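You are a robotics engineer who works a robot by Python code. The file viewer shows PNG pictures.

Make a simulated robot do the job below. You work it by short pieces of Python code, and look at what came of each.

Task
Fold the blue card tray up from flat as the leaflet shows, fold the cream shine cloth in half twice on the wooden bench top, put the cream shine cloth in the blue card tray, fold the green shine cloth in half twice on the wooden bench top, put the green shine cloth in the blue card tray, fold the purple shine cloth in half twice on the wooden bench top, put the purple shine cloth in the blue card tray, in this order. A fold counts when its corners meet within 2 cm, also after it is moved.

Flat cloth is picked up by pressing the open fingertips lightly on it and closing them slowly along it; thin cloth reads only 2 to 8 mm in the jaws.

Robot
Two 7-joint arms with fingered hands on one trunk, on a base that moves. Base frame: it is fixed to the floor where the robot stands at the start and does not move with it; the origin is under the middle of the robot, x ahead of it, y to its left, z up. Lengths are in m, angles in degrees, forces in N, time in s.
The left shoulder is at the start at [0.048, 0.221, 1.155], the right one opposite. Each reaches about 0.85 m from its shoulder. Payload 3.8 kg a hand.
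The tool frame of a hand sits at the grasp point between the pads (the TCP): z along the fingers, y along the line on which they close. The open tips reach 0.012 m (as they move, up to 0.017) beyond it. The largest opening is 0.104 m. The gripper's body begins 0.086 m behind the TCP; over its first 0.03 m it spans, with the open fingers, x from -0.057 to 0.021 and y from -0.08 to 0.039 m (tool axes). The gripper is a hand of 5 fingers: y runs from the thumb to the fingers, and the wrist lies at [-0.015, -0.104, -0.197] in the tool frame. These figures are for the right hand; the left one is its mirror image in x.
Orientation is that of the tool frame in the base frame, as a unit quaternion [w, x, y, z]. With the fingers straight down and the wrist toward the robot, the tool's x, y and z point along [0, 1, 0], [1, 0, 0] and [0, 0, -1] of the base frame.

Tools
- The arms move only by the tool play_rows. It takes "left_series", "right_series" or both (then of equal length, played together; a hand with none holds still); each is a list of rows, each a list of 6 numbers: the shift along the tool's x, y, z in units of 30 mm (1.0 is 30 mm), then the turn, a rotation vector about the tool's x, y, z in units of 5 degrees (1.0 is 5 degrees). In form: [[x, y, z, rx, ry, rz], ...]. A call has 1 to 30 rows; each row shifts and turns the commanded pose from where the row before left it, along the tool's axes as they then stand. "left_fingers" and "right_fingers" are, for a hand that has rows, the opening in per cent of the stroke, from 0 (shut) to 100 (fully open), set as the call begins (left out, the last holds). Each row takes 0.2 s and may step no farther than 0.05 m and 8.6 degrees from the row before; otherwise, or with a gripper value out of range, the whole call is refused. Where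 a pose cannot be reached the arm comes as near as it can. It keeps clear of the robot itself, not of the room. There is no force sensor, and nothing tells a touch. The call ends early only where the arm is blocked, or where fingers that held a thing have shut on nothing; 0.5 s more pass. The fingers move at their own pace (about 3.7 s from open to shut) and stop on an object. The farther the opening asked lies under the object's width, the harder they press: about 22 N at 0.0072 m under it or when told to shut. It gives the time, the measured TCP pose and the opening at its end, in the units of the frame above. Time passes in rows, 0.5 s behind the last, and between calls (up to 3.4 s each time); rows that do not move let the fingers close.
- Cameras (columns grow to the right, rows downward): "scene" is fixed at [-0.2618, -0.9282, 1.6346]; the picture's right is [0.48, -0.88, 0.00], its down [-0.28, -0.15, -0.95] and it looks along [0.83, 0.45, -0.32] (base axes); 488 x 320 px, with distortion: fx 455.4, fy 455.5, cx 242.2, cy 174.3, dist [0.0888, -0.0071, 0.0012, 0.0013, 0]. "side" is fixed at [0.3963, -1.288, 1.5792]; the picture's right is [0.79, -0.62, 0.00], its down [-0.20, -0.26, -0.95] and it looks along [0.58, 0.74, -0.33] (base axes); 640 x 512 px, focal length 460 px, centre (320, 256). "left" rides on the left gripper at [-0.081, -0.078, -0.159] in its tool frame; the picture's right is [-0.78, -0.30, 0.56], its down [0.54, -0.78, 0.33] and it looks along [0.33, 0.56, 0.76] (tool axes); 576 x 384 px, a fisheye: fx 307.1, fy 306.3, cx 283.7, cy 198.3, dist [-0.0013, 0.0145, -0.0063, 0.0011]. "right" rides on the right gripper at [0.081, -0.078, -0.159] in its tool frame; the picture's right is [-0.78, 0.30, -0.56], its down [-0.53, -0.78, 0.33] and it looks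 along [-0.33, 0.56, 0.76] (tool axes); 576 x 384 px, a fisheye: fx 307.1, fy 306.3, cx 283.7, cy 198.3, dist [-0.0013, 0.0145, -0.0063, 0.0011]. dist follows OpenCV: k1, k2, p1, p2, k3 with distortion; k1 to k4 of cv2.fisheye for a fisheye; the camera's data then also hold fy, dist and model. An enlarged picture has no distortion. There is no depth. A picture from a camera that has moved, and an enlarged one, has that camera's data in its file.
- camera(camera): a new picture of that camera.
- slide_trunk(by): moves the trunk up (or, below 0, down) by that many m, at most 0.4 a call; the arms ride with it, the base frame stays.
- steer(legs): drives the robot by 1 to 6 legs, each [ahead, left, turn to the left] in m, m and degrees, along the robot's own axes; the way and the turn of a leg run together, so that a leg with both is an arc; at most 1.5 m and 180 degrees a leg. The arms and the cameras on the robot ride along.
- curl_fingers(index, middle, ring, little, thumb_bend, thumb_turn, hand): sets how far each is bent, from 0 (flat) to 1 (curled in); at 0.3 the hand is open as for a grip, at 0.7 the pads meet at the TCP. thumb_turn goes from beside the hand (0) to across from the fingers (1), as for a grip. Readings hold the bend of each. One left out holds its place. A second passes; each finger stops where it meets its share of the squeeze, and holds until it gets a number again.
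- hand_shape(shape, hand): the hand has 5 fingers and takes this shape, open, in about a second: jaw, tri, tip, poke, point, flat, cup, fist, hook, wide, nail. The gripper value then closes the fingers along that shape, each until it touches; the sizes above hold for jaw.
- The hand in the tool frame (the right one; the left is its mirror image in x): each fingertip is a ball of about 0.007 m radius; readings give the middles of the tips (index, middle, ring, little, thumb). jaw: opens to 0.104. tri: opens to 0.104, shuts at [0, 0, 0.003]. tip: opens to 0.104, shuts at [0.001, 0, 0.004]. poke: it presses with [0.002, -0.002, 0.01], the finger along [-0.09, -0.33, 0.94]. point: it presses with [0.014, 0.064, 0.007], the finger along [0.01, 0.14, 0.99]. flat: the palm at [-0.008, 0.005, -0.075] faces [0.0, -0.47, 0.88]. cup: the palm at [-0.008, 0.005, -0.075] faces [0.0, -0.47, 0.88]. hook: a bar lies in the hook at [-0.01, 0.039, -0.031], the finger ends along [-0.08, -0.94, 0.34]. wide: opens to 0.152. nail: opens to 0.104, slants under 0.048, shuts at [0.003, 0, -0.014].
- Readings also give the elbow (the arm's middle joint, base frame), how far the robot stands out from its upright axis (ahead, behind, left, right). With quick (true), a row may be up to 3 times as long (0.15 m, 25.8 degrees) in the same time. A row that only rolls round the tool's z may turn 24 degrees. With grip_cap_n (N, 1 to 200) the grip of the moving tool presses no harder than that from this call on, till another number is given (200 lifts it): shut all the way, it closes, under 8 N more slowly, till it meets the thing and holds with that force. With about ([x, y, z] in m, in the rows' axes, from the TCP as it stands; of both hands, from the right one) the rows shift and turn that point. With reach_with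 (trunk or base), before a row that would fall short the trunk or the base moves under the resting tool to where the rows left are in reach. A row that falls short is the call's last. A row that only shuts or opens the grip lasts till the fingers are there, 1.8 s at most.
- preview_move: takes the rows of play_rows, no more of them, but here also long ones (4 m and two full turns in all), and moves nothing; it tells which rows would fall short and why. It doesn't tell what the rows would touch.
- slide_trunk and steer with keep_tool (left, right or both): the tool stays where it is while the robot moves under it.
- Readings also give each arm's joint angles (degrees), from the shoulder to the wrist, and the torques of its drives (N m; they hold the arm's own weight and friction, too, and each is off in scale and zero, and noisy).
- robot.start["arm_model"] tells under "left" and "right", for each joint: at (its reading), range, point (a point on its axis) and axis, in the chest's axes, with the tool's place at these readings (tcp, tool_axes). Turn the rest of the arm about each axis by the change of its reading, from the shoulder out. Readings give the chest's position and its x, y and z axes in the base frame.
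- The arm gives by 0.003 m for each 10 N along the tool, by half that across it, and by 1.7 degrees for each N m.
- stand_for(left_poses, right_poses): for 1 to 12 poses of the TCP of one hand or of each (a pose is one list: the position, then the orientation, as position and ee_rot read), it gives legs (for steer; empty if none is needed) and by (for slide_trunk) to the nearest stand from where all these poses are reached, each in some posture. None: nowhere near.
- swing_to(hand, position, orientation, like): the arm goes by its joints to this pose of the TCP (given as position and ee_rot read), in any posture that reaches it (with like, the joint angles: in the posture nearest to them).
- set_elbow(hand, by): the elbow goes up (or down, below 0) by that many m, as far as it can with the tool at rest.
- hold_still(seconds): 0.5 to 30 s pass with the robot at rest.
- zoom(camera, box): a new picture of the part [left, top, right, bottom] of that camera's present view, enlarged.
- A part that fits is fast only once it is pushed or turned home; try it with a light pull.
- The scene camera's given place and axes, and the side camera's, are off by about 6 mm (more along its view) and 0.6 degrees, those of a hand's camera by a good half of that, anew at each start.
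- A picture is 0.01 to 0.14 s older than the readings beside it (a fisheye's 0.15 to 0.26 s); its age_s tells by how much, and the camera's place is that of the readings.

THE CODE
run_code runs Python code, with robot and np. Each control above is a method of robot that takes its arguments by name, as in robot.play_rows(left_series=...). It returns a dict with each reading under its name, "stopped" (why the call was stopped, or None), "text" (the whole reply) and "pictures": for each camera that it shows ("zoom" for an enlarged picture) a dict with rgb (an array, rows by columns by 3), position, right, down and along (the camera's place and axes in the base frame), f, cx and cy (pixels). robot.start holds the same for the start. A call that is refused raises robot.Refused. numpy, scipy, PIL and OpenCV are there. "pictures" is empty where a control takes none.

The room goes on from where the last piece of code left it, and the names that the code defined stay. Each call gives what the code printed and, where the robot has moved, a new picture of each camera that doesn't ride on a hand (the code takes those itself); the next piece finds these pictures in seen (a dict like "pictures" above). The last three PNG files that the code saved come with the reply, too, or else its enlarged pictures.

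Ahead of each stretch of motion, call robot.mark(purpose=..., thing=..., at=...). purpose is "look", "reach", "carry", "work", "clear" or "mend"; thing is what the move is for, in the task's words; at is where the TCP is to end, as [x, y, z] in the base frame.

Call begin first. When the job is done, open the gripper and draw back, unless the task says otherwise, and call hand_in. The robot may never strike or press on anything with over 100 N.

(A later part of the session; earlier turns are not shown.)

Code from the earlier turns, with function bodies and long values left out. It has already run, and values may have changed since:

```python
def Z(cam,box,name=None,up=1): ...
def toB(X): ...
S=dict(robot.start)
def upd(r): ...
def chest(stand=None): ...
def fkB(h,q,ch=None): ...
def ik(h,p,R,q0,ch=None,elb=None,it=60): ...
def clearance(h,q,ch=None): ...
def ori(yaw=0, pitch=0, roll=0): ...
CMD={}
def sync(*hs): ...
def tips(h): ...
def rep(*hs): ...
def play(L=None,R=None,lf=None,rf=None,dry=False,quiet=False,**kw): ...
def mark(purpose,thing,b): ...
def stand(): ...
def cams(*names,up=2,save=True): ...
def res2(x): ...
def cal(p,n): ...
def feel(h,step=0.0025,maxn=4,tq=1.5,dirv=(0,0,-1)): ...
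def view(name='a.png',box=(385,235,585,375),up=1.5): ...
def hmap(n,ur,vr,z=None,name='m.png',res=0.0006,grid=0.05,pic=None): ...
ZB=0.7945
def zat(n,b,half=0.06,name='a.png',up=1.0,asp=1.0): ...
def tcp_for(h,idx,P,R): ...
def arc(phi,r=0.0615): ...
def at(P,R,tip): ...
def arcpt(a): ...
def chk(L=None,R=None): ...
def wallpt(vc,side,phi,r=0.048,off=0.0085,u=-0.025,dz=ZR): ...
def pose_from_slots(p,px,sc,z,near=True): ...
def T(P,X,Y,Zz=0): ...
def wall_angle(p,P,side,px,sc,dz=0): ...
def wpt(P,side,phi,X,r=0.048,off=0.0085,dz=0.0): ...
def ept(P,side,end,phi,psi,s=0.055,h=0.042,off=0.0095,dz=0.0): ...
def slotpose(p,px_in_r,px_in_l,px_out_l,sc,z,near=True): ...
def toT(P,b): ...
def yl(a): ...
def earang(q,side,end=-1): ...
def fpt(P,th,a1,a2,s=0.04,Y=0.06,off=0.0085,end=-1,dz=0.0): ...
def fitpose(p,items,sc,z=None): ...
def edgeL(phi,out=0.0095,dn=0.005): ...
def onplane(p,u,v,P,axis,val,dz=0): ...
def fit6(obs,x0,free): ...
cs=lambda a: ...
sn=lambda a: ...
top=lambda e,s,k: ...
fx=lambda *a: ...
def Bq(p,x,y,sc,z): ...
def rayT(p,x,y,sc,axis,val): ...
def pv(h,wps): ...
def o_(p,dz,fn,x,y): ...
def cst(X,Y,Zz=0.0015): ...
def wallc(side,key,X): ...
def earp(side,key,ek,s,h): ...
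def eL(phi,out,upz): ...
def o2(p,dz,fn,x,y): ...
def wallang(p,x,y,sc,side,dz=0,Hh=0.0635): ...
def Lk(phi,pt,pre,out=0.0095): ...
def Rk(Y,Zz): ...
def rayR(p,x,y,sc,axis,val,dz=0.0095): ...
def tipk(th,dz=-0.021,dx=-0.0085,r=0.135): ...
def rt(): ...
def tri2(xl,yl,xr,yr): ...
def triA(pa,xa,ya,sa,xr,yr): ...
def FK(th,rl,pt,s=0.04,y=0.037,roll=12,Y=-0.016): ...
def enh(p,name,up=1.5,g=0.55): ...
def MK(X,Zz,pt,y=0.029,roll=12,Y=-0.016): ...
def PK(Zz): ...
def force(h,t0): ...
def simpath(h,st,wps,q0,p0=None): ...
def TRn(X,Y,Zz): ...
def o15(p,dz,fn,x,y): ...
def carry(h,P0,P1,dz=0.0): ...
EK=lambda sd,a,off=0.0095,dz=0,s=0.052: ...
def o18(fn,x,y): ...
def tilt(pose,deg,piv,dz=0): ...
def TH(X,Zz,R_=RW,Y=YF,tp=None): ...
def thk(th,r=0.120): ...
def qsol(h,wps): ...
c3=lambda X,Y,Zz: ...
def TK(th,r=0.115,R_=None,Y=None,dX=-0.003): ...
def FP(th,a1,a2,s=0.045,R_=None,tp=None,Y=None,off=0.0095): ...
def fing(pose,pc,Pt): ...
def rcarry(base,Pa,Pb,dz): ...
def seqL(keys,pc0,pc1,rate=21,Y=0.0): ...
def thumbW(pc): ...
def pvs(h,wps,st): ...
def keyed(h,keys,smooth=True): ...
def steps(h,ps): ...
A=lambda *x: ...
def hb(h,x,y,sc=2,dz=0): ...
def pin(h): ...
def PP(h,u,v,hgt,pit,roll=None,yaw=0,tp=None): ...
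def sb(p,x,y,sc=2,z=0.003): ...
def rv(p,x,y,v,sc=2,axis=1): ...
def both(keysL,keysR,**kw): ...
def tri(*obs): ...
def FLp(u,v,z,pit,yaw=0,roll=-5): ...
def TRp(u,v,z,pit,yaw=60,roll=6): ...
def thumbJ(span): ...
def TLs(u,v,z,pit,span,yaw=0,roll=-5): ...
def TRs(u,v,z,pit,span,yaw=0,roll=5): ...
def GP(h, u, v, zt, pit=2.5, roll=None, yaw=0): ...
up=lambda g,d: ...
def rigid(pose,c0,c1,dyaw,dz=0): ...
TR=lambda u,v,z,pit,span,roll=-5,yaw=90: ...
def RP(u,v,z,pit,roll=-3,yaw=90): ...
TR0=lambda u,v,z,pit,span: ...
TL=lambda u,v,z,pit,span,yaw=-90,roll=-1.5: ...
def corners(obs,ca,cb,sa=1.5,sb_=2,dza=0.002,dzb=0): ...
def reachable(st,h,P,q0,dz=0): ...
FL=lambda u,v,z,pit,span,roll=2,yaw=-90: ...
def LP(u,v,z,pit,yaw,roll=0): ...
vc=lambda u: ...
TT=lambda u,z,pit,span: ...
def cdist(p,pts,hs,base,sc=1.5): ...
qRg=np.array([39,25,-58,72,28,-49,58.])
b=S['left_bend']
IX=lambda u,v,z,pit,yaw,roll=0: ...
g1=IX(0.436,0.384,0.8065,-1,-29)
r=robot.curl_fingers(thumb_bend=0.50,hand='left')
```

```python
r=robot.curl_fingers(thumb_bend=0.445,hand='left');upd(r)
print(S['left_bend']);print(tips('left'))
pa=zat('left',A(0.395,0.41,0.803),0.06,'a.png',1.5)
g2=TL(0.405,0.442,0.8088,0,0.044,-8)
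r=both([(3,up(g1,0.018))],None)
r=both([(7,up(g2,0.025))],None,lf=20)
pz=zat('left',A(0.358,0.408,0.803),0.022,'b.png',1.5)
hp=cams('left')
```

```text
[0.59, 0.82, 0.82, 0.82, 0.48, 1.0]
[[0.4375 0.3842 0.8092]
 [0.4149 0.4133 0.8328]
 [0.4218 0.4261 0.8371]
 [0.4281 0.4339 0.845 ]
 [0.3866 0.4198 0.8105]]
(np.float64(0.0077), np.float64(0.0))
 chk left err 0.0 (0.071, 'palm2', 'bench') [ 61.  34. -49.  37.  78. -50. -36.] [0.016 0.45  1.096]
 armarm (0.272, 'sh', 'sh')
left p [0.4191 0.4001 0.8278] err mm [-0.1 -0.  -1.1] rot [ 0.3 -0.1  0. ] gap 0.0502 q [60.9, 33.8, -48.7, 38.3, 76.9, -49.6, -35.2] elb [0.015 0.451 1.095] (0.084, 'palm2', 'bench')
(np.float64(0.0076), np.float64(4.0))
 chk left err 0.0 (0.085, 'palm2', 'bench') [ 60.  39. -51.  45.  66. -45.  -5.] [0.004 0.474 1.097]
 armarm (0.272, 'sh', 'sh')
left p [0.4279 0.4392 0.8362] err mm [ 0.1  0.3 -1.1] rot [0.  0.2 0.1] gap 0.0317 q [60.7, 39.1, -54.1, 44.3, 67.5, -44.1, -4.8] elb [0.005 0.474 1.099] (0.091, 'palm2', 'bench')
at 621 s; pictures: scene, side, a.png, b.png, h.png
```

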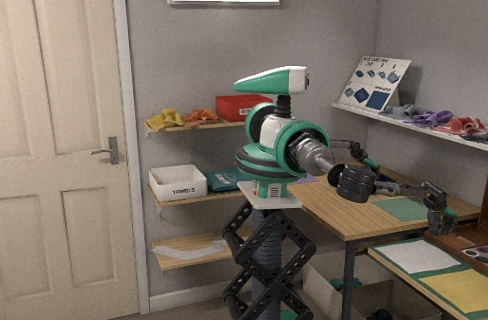

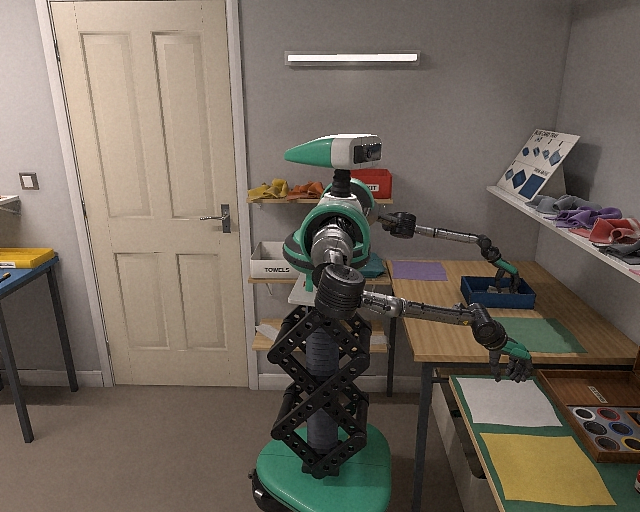

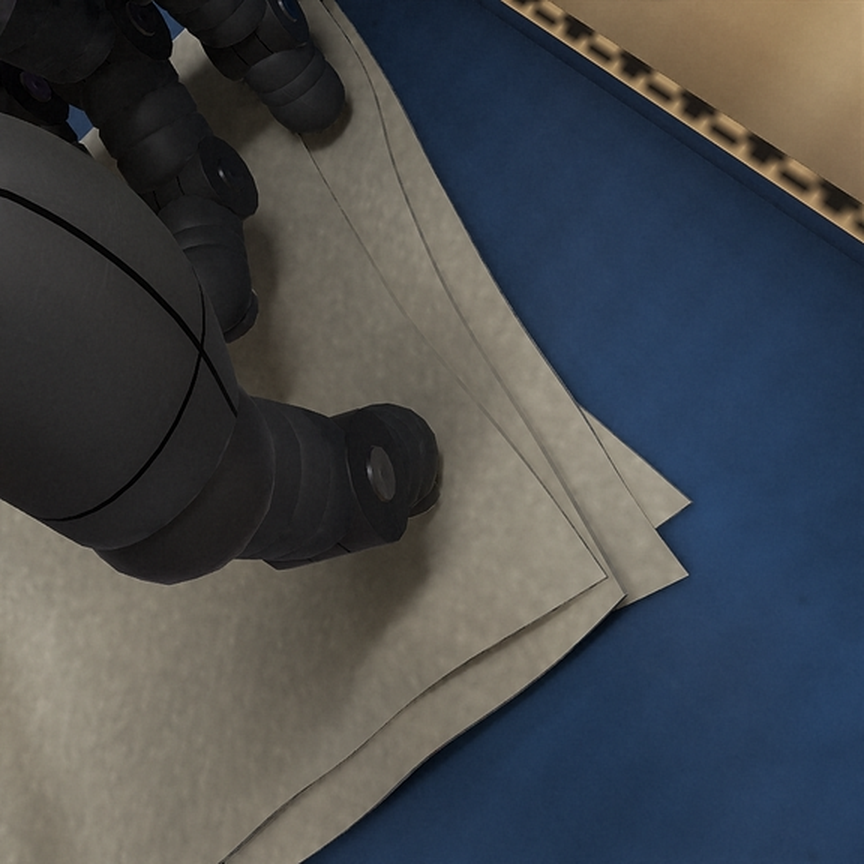

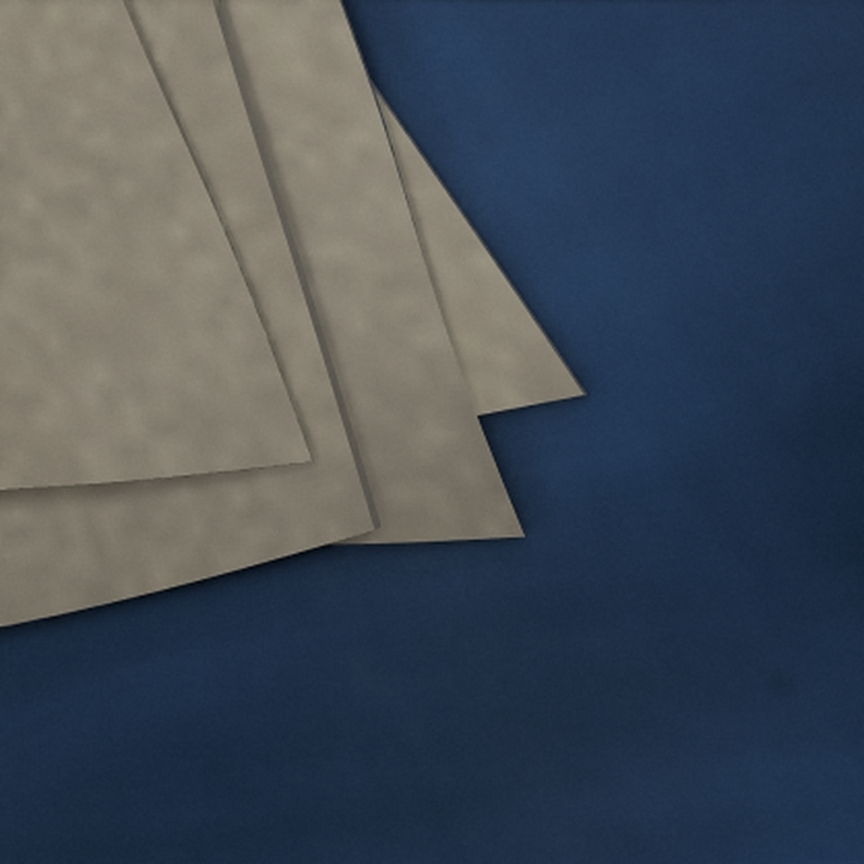

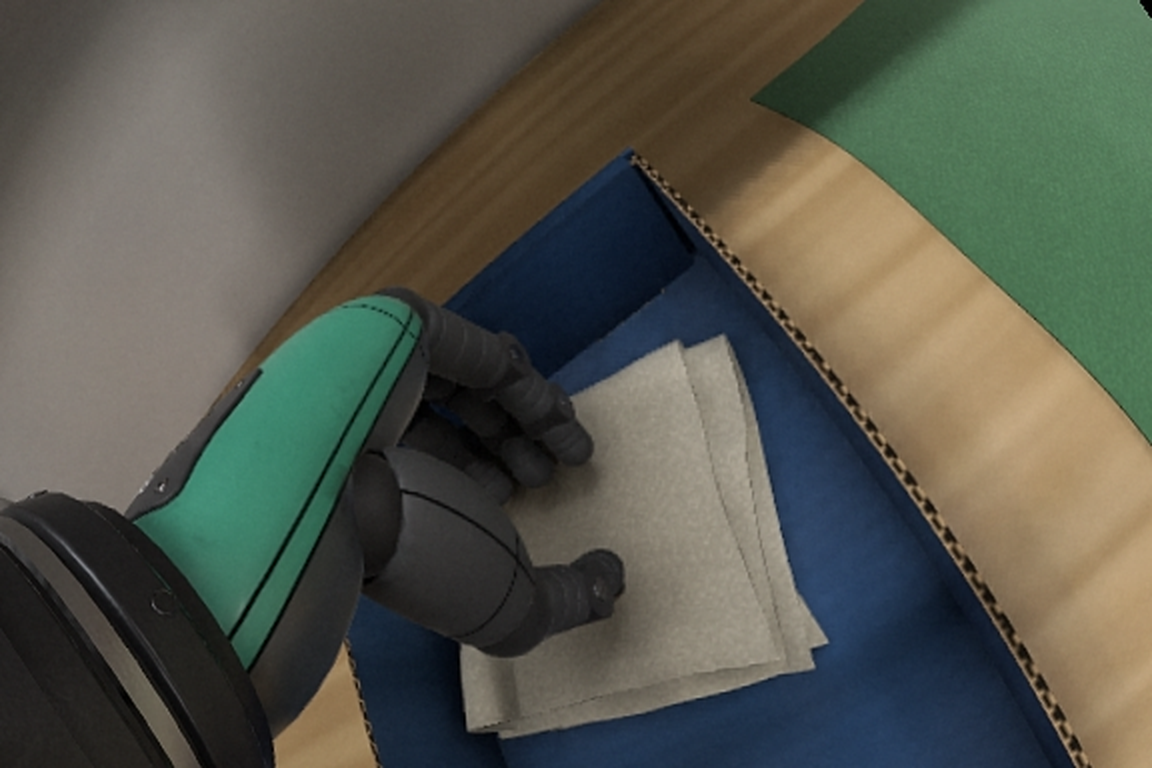

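```python
cdist(pz,{'c1':(587,394),'c2':(525,537),'c3':(379,526),'c4':(312,461)},[0.001,0.0035,0.0065,0.009],0.799)
for nm,a,b_ in [('c1',(692,502),(587,394)),('c2',(689,576),(525,537)),('c3',(626,595),(379,526)),('c4',(607,577),(312,461))]:
    print(nm,tri((pa,a[0]/1.5,a[1]/1.5,0),(pz,b_[0]/1.5,b_[1]/1.5,0)))
print(toB(pa['position']),toB(pz['position']))
```

```text
c1 [0.3529 0.3987 0.8   ]
c2 [0.3482 0.4063 0.8025]
c3 [0.3523 0.4127 0.8055]
c4 [0.3567 0.4135 0.808 ]
{'c1c2': (0.0093, 0.0089), 'c1c3': (0.0151, 0.014), 'c1c4': (0.0172, 0.0153), 'c2c3': (0.0082, 0.0076), 'c2c4': (0.0124, 0.0111), 'c3c4': (0.0051, 0.0045)}
c1 [0.3539 0.3998 0.7878]
c2 [0.3491 0.4085 0.7873]
c3 [0.3532 0.4148 0.794 ]
c4 [0.3593 0.4184 0.782 ]
[0.3137 0.3641 0.9739] [0.3395 0.3732 0.9989]
at 621 s; pictures: none, as the robot has not moved
```

```python
g2=TL(0.405,0.442,0.8090,-0.5,0.046,-10)
g3=rigid(g2,(0.425,0.447),(0.362,0.446),9)
mark('carry','cream shine cloth',g3[0])
r=both([(4,g2),(5,g2),(14,g3),(15,g3),(19,up(g3,0.04)),(23,up(g3,0.085))],None)
pz=zat('left',A(0.298,0.398,0.803),0.03,'b.png',1.5)
hp=cams('left')
```

```text
(np.float64(0.0141), np.float64(1.5))
 chk left err 0.0 (0.066, 'elb', 'upper') [ 55.  57. -54.  79.  57. -53.  25.] [-0.052  0.548  1.119]
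 armarm (0.272, 'sh', 'sh')
left p [0.3675 0.4376 0.8968] err mm [ 0.4  0.  -0.5] rot [ 0.  -0.1  0.2] gap 0.03 q [54.2, 57.3, -53.3, 78.5, 56.6, -53.0, 24.8] elb [-0.052  0.547  1.119] (0.066, 'elb', 'upper')
at 626 s; pictures: scene, side, b.png, h.png
```

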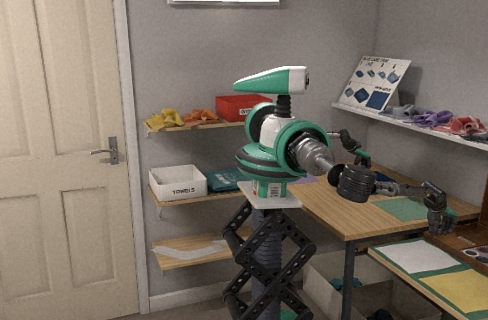

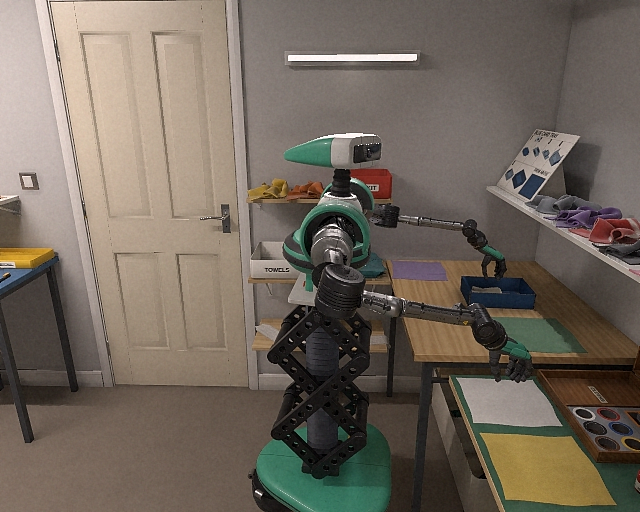

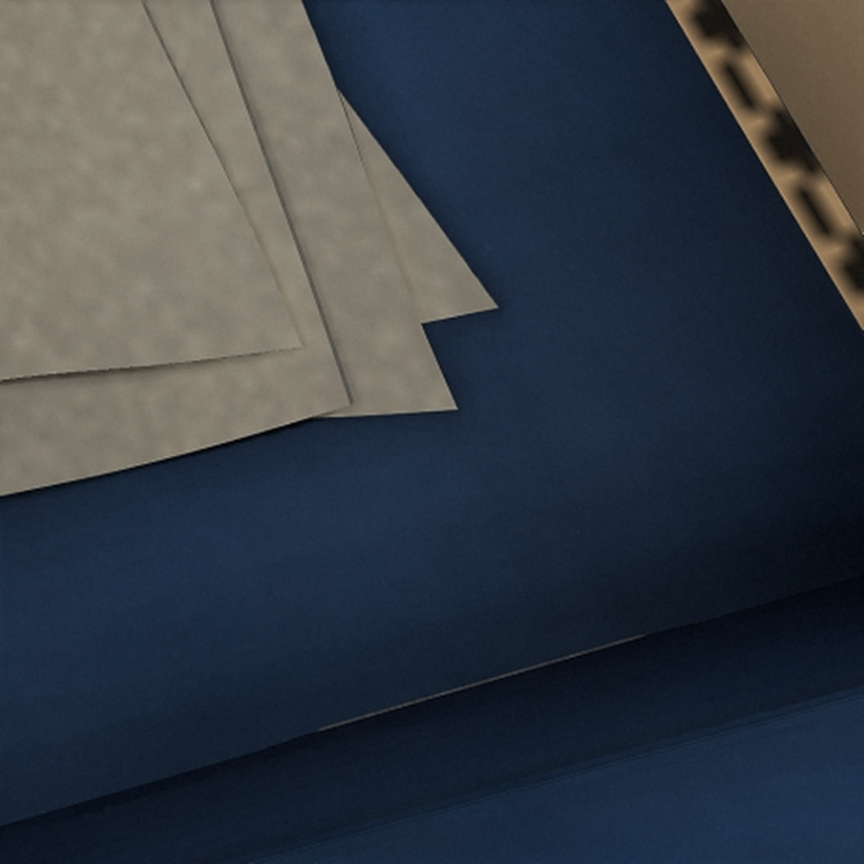

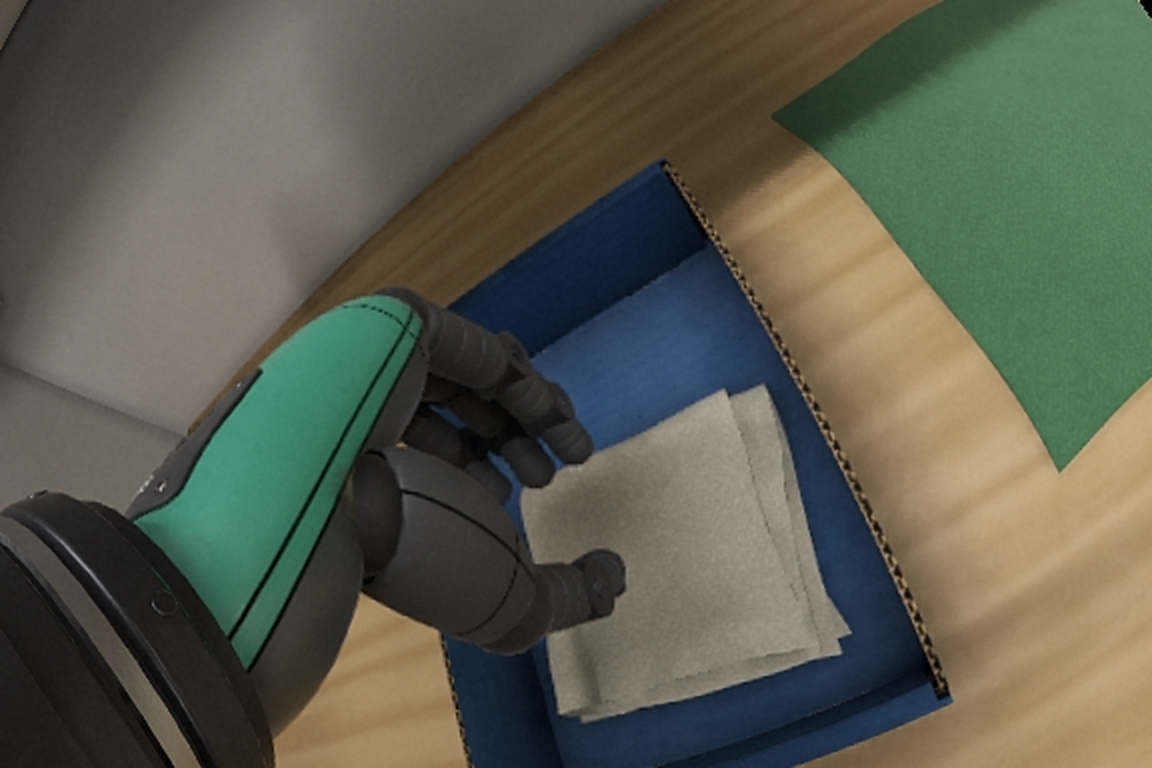

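```python
cdist(pz,{'c1':(499,307),'c2':(458,409),'c3':(352,403),'c4':(302,347)},[0.001,0.0035,0.0065,0.009],0.799)
gL=GP('left',0.4355,0.256,0.8055,0.5);gR=GP('right',0.4335,0.050,0.8055,0.8,7)
kL=[(4,(CMD['left'][0]+[0.01,-0.035,0.02],CMD['left'][1])),(16,up(gL,0.112))]
kR=[(16,up(gR,0.112))]
Lp=keyed('left',kL);Rp=keyed('right',kR);print(steps('left',Lp),steps('right',Rp));print(chk(Lp,Rp))
print(pv('right',[up(gR,0.08)]))
for dz in (-0.08,-0.10): print(dz,reachable(stand(),'right',gR,qRg,dz))
```

```text
c1 [0.2999 0.3866 0.8   ]
c2 [0.2942 0.3935 0.8025]
c3 [0.2974 0.4005 0.8055]
c4 [0.3025 0.4016 0.808 ]
{'c1c2': (0.0093, 0.009), 'c1c3': (0.0152, 0.0142), 'c1c4': (0.0172, 0.0152), 'c2c3': (0.0083, 0.0077), 'c2c4': (0.0128, 0.0115), 'c3c4': (0.0057, 0.0051)}
(np.float64(0.0166), np.float64(0.5)) (np.float64(0.0356), np.float64(2.0))
 chk left err 0.0001 (0.068, 'elb', 'upper') [ 66.  30. -57.  62.  45. -59.  36.] [0.032 0.431 1.11 ]
 chk right err 0.0001 (0.076, 'wr2', 'shelf') [ 76.  -2. -61.  33.  43. -53.  31.] [ 0.018 -0.103  1.14 ]
 armarm (0.026, 'cam', 'cam')
True
every row is in reach | right fingertips at the last pose, as now bent (base frame): [[1.828, -0.715, 0.894], [1.817, -0.727, 0.892], [1.805, -0.74, 0.893], [1.797, -0.753, 0.904], [1.797, -0.696, 0.893]]
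-0.08 (np.float64(3.3807241752366434e-05), array([ 73.4198,  -5.1987, -56.7973,  26.431 ,  39.9136, -48.4328,  27.8678]))
-0.1 (np.float64(1.3721898815015965e-05), array([ 73.9105,  -3.2974, -56.6382,  31.0663,  39.5922, -51.8355,  29.2927]))
at 626 s; pictures: scene, side
```

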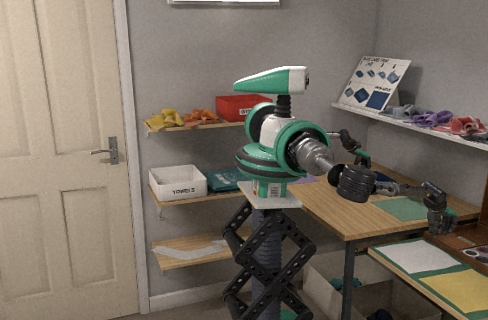

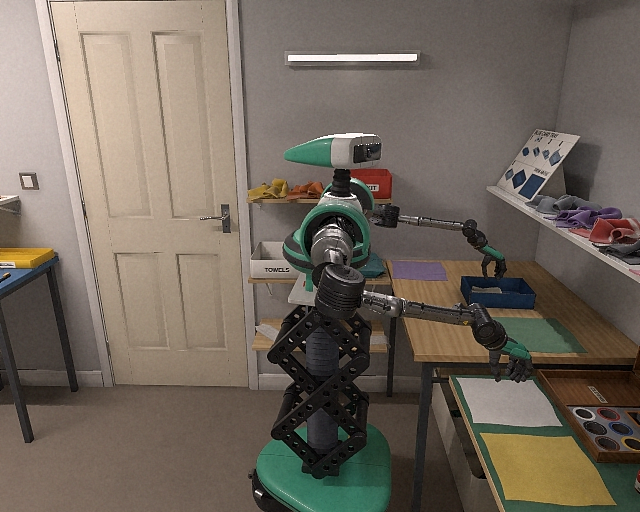

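```python
mark('reach','green shine cloth',gL[0])
play(L=Lp,R=Rp,lf=45,rf=65,quiet=True)
r=upd(robot.slide_trunk(by=-0.08));print(r['stopped']);sync();rep()
print(tips('left'),tips('right'))
hp=cams('left','right')
hmap('left',(0.28,0.60),(0.0,0.32),ZB+0.004,'m2.png',0.0004,0.02)
hmap('right',(0.28,0.60),(0.0,0.32),ZB+0.0105,'m3.png',0.0004,0.02)
```

```text
None
left p [0.4359 0.2563 0.8421] err mm [0. 0. 0.] rot [0. 0. 0.] gap 0.069 q [57.1, 24.3, -32.1, 71.7, 28.5, -69.7, 28.1] elb [0.032 0.411 0.97 ] (0.092, 'elb', 'bench')
right p [0.434  0.0489 0.8503] err mm [0. 0. 0.] rot [0. 0. 0.] gap 0.0683 q [67.1, -3.1, -34.8, 49.9, 18.2, -64.6, 26.8] elb [ 0.021 -0.105  1.   ] (0.103, 'palm2', 'bench')
[[0.4767 0.2494 0.8385]
 [0.4763 0.2665 0.8373]
 [0.4765 0.2846 0.8393]
 [0.4772 0.2994 0.8506]
 [0.3935 0.2563 0.8392]] [[0.4752 0.0551 0.8475]
 [0.4745 0.0386 0.8454]
 [0.4762 0.021  0.8473]
 [0.4772 0.0054 0.8573]
 [0.3917 0.05   0.8466]]
at 632 s; pictures: scene, side, h.png, m2.png, m3.png
```

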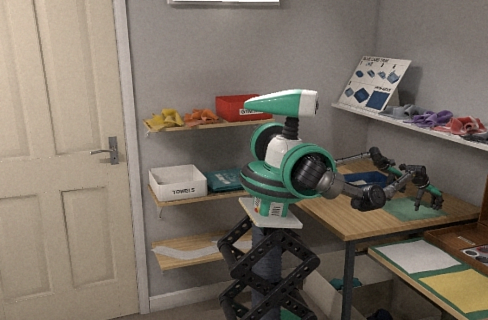

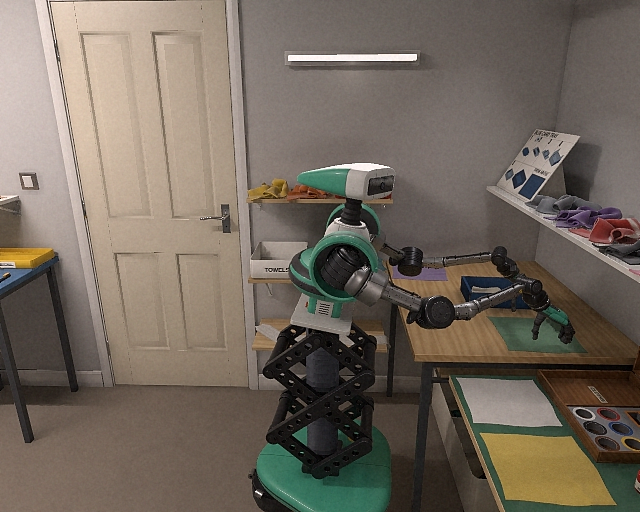

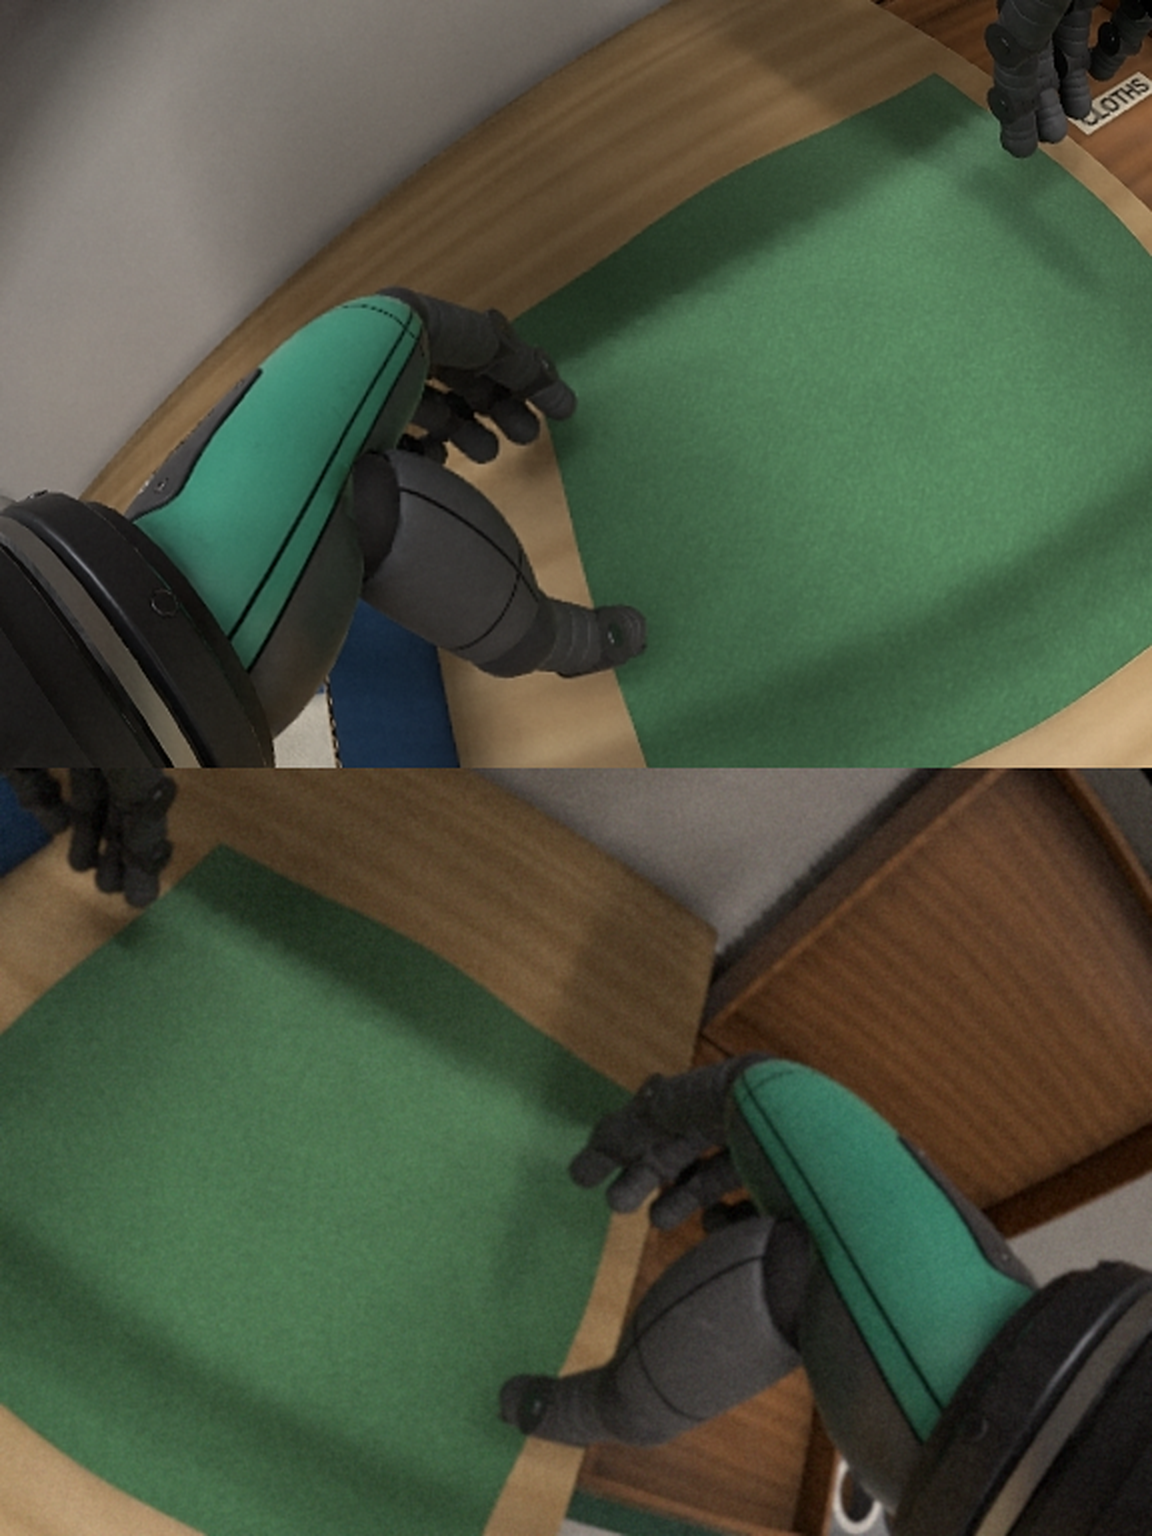

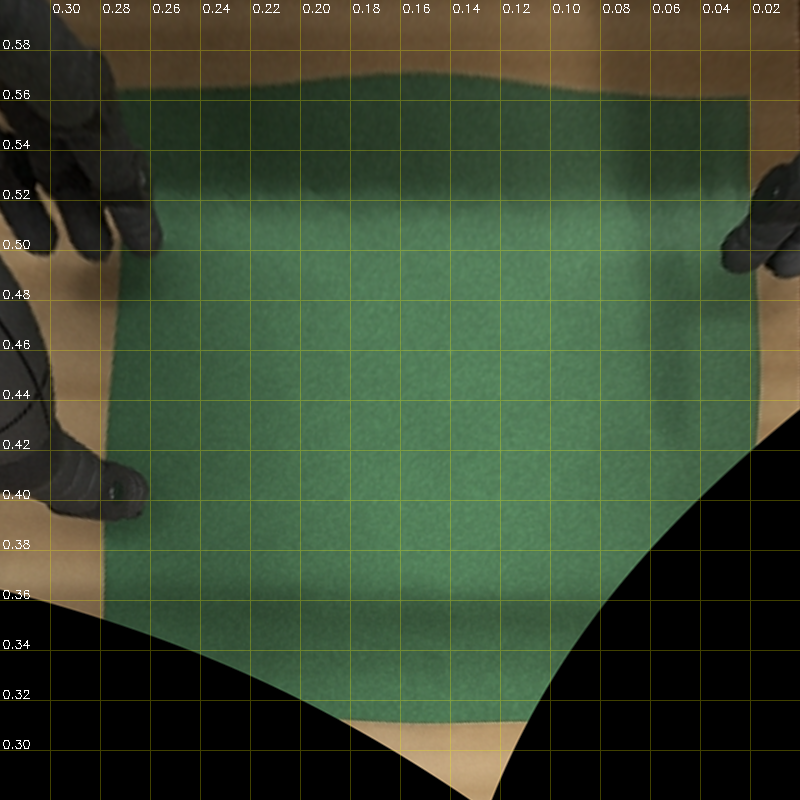

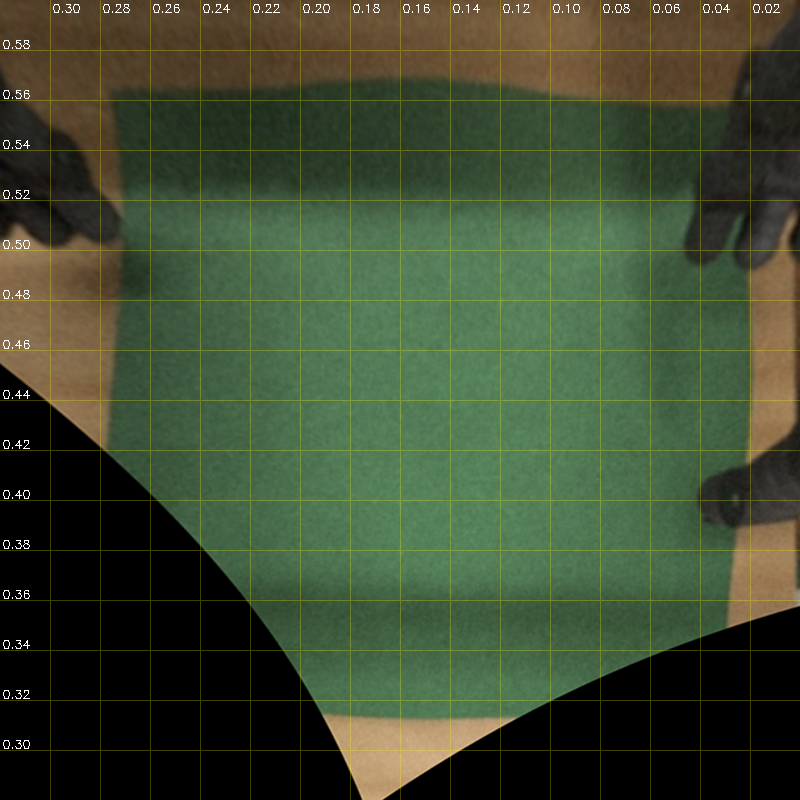

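```python
print(chest(),fkB('left',S['left_joint angles'])[2][1],fkB('right',S['right_joint angles'])[2][1],S['trunk travel left (down, up)'])
gL=GP('left',0.4365,0.255,0.805,0.8);gR=GP('right',0.433,0.050,0.8052,0.8,6)
for h,g_,v_,ro in (('left',gL,0.25,-5.5),('right',gR,0.045,6)):
    q=np.array(S[h+'_joint angles'],float)
    for u_,z_,p_ in [(0.40,0.93,0),(0.3,0.93,0),(0.2,0.93,-8),(0.15,0.92,-12),(0.11,0.91,-15),(0.17,0.86,-15),(0.22,0.825,-25)]:
        q,e,er,pp=ik(h,A(u_,v_,z_),ori(0,p_,ro),q,it=60);print(h,u_,round(e,4),q.round(0),clearance(h,q),pp[3].round(2))
r=both([(6,gL)],[(6,gR)])
print(tips('left'),tips('right'))
```

```text
(array([-0.259 ,  0.1114,  1.1392]), array([[ 0.9831,  0.0976,  0.1548],
       [-0.0965,  0.9952, -0.0152],
       [-0.1556,  0.    ,  0.9878]])) [-0.1984  0.3276  1.1332] [-0.2415 -0.1125  1.1332] [-0.213, 0.244]
left 0.4 0.0 [ 60.  28. -30.  86.  31. -84.  32.] (0.096, 'palm2', 'shelf') [0.03 0.43 0.98]
left 0.3 0.0 [ 46.  36. -26. 112.  33. -93.  41.] (0.076, 'elb', 'bench') [-0.01  0.47  0.96]
left 0.2 0.0 [  38.   40.  -21.  128.   40. -106.   49.] (0.073, 'elb', 'bench') [-0.04  0.49  0.95]
left 0.15 0.0 [  33.   41.  -19.  136.   43. -110.   53.] (0.075, 'elb', 'bench') [-0.06  0.5   0.94]
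left 0.11 0.0 [  27.   43.  -17.  142.   45. -113.   56.] (0.081, 'elb', 'bench') [-0.08  0.51  0.93]
left 0.17 0.0 [  28.   41.  -22.  128.   39. -102.   49.] (0.077, 'elb', 'bench') [-0.08  0.5   0.93]
left 0.22 0.0 [  38.   35.  -27.  107.   42. -102.   42.] (0.059, 'elb', 'bench') [-0.04  0.47  0.93]
right 0.4 0.0 [ 67.   0. -34.  67.  19. -81.  29.] (0.096, 'palm2', 'shelf') [ 0.02 -0.12  1.  ]
right 0.3 0.0 [ 54.   8. -35.  98.  18. -95.  36.] (0.126, 'elb', 'bench') [-0.02 -0.16  0.94]
right 0.2 0.0 [  47.   10.  -34.  115.   21. -111.   41.] (0.122, 'elb', 'bench') [-0.05 -0.17  0.92]
right 0.15 0.0005 [  47.   17.  -39.  122.   30. -114.   51.] (0.153, 'elb', 'bench') [-0.06 -0.2   0.92]
right 0.11 0.0001 [  48.   24.  -44.  128.   38. -114.   60.] (0.159, 'palm2', 'bench') [-0.06 -0.23  0.93]
right 0.17 0.0 [  48.   23.  -47.  115.   34. -102.   54.] (0.109, 'palm2', 'bench') [-0.06 -0.23  0.93]
right 0.22 0.0 [ 54.  16. -47.  92.  39. -99.  46.] (0.068, 'palm2', 'bench') [-0.03 -0.19  0.95]
(np.float64(0.0072), np.float64(0.1)) (np.float64(0.0074), np.float64(0.2))
 chk left err 0.0001 (0.062, 'palm2', 'bench') [ 55.  23. -33.  69.  28. -65.  28.] [0.025 0.408 0.961]
 chk right err 0.0001 (0.069, 'palm2', 'bench') [ 66.  -4. -36.  46.  17. -60.  27.] [ 0.017 -0.099  0.995]
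 armarm (0.022, 'cam', 'cam')
left p [0.4362 0.2546 0.8092] err mm [-0.3 -0.4  0.7] rot [ 0.1 -0.3  0.1] gap 0.069 q [54.8, 23.5, -32.9, 69.1, 27.3, -64.8, 28.2] elb [0.025 0.408 0.96 ] (0.063, 'palm2', 'bench')
right p [0.4332 0.0509 0.8178] err mm [0.2 0.9 1.9] rot [ 0.5 -0.3 -0.1] gap 0.0683 q [68.0, -1.3, -43.6, 46.1, 23.4, -58.9, 30.4] elb [ 0.022 -0.111  1.002] (0.071, 'palm2', 'bench')
[[0.477  0.2476 0.806 ]
 [0.4766 0.2647 0.8048]
 [0.4769 0.2828 0.8068]
 [0.4774 0.2976 0.8181]
 [0.3938 0.2546 0.8059]] [[0.4743 0.0571 0.815 ]
 [0.473  0.0404 0.8144]
 [0.4753 0.023  0.815 ]
 [0.4763 0.0075 0.8252]
 [0.3908 0.052  0.814 ]]
at 633 s; pictures: scene, side
```

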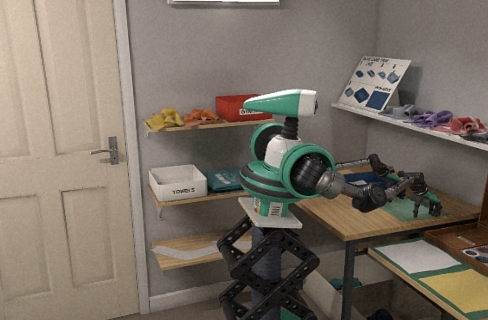

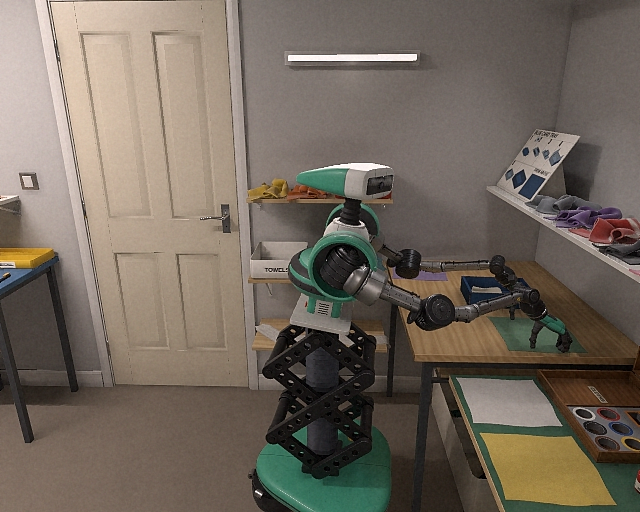

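```python
gL=up(gL,-0.002);gR=up(gR,-0.0006)
play(L=[gL]*2,R=[gR]*2)
mark('work','green shine cloth',gL[0])
play(L=[gL]*13,R=[gR]*13,lf=0,rf=0)
print(S['left_fingertips'],S['right_fingertips'])
hp=cams('left','right')
pa=cal(Z('side',[485,295,600,365],'a.png',2),'side')
```

```text
left p [0.436  0.2544 0.8088] err mm [-0.5 -0.6  2.3] rot [ 0.1 -0.   0. ] gap 0.0686 q [54.9, 23.4, -32.8, 68.9, 27.4, -64.9, 28.1] elb [0.026 0.407 0.961] (0.063, 'palm2', 'bench')
right p [0.4326 0.051  0.8181] err mm [-0.4  1.   2.8] rot [ 0.4 -0.5 -0.1] gap 0.0686 q [67.8, -1.2, -43.7, 46.7, 23.1, -59.0, 30.8] elb [ 0.021 -0.112  1.001] (0.072, 'palm2', 'bench')
left p [0.4365 0.2535 0.8095] err mm [ 0.  -1.5  3. ] rot [ 0.  -0.5  0.1] gap 0.0 q [54.7, 23.5, -32.9, 69.2, 27.2, -64.7, 28.3] elb [0.025 0.408 0.96 ] (0.062, 'palm2', 'bench')
right p [0.4329 0.052  0.8178] err mm [-0.1  2.   2.5] rot [ 0.3 -0.1  0.1] gap 0.0 q [68.1, -1.5, -43.6, 45.9, 23.5, -59.1, 30.2] elb [ 0.022 -0.11   1.002] (0.071, 'palm2', 'bench')
[[-0.0069, -0.0004, 0.0034], [0.0098, 0.0001, 0.0037], [0.0257, -0.0005, -0.0005], [0.0421, 0.0397, -0.0127], [-0.0017, -0.0122, 0.003]] [[0.0056, 0.0044, 0.0061], [-0.0116, 0.0084, 0.0028], [-0.0276, 0.0004, 0.0001], [-0.0426, 0.0019, -0.0117], [-0.0025, -0.0077, 0.0021]]
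at 640 s; pictures: scene, side, h.png, a.png
```

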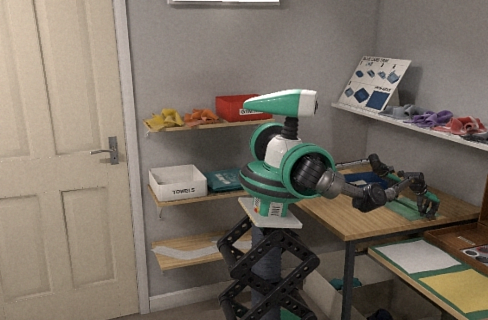

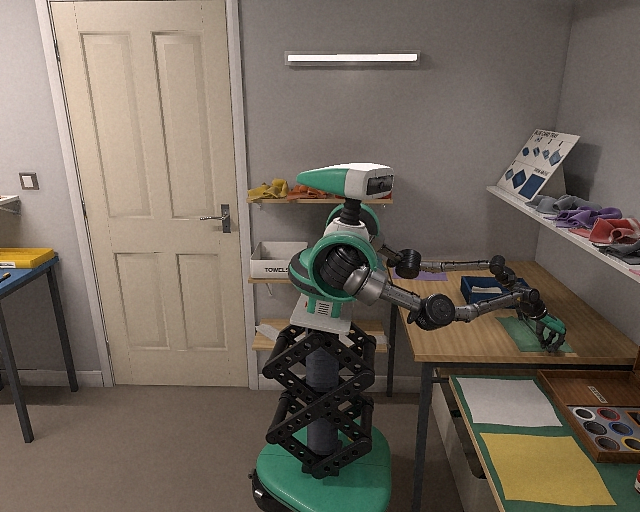

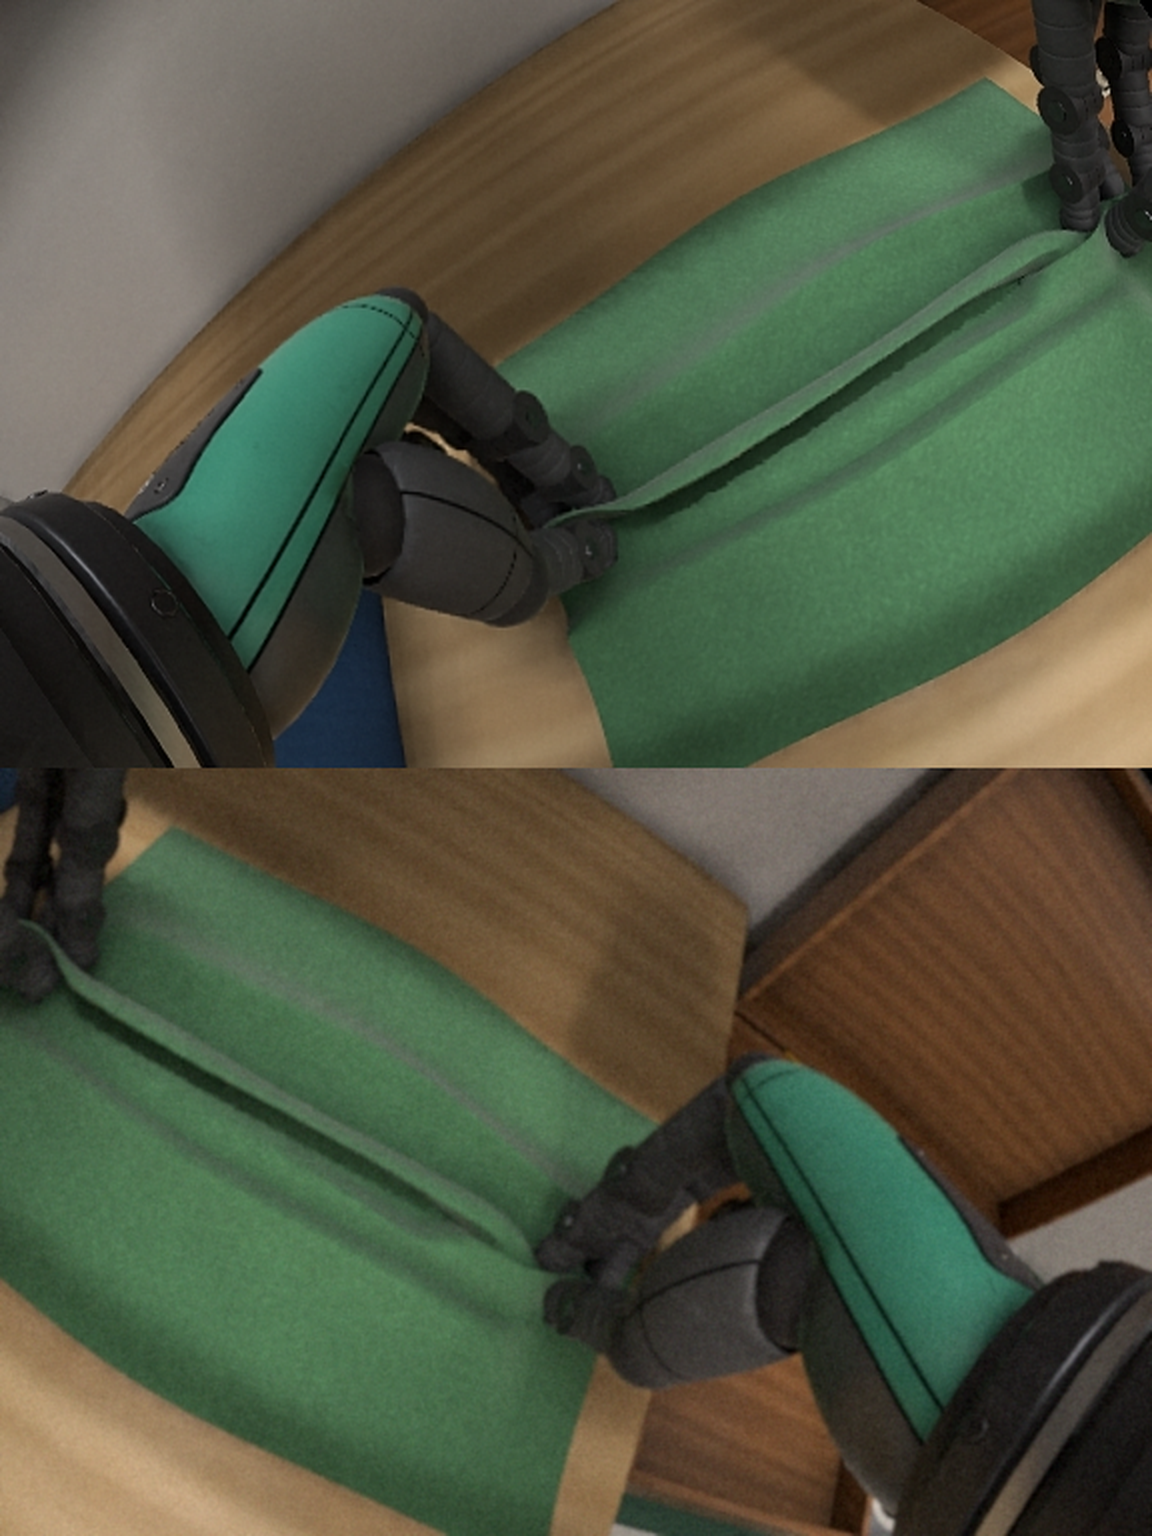

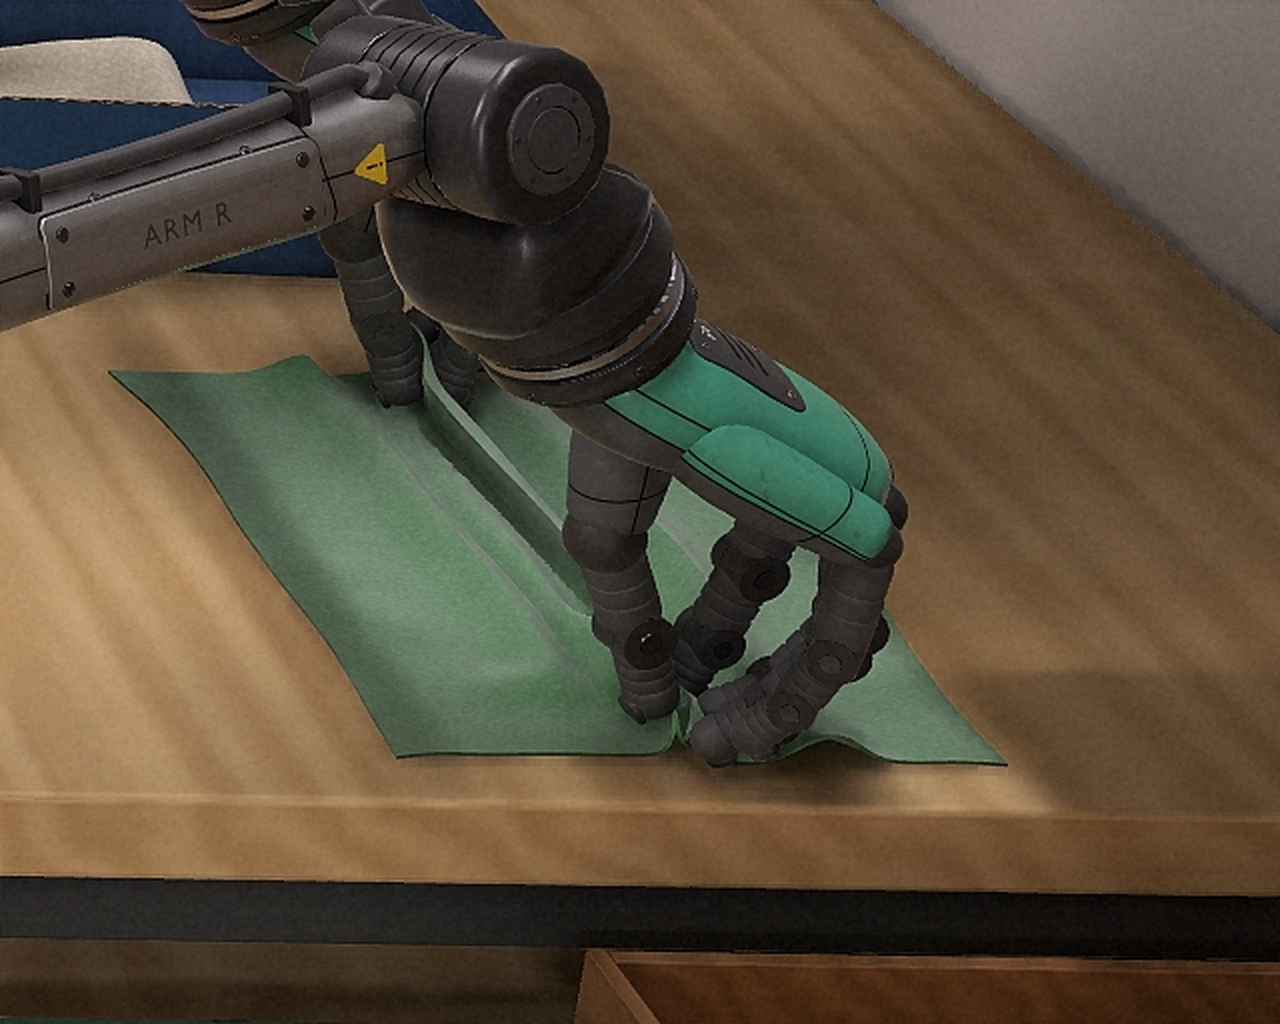

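```python
print('FL',sb(pa,109,371,2,0.001),'FR',sb(pa,397,757,2,0.001),'BR',sb(pa,1007,765,2,0.001),'ridgeR',sb(pa,680,748,2,0.001))
print('BL',hb('right',175,828,2,-0.002),'BR',hb('left',987,78,2,0))
print(tips('left'),tips('right'))
p2=zat('right',A(0.433,0.05,0.825),0.04,'b.png',1.5)
p1=zat('left',A(0.433,0.255,0.818),0.04,'c.png',1.5)
pz=view('v.png',(538,336,560,354),1.5)
```

```text
FL [0.3406 0.2799 0.7955] FR [0.3449 0.0295 0.7955] BR [0.5204 0.0307 0.7955] ridgeR [0.4295 0.0373 0.7955]
BL [0.5214 0.2729 0.805 ] BR [0.515  0.0262 0.7975]
[[0.4362 0.2463 0.8068]
 [0.4367 0.2629 0.8049]
 [0.436  0.2791 0.8075]
 [0.476  0.2967 0.819 ]
 [0.4244 0.2515 0.8064]] [[0.4374 0.0583 0.8124]
 [0.4414 0.0408 0.8139]
 [0.4334 0.0246 0.8147]
 [0.4347 0.0084 0.8248]
 [0.4252 0.0498 0.8153]]
at 640 s; pictures: b.png, c.png, v.png
```

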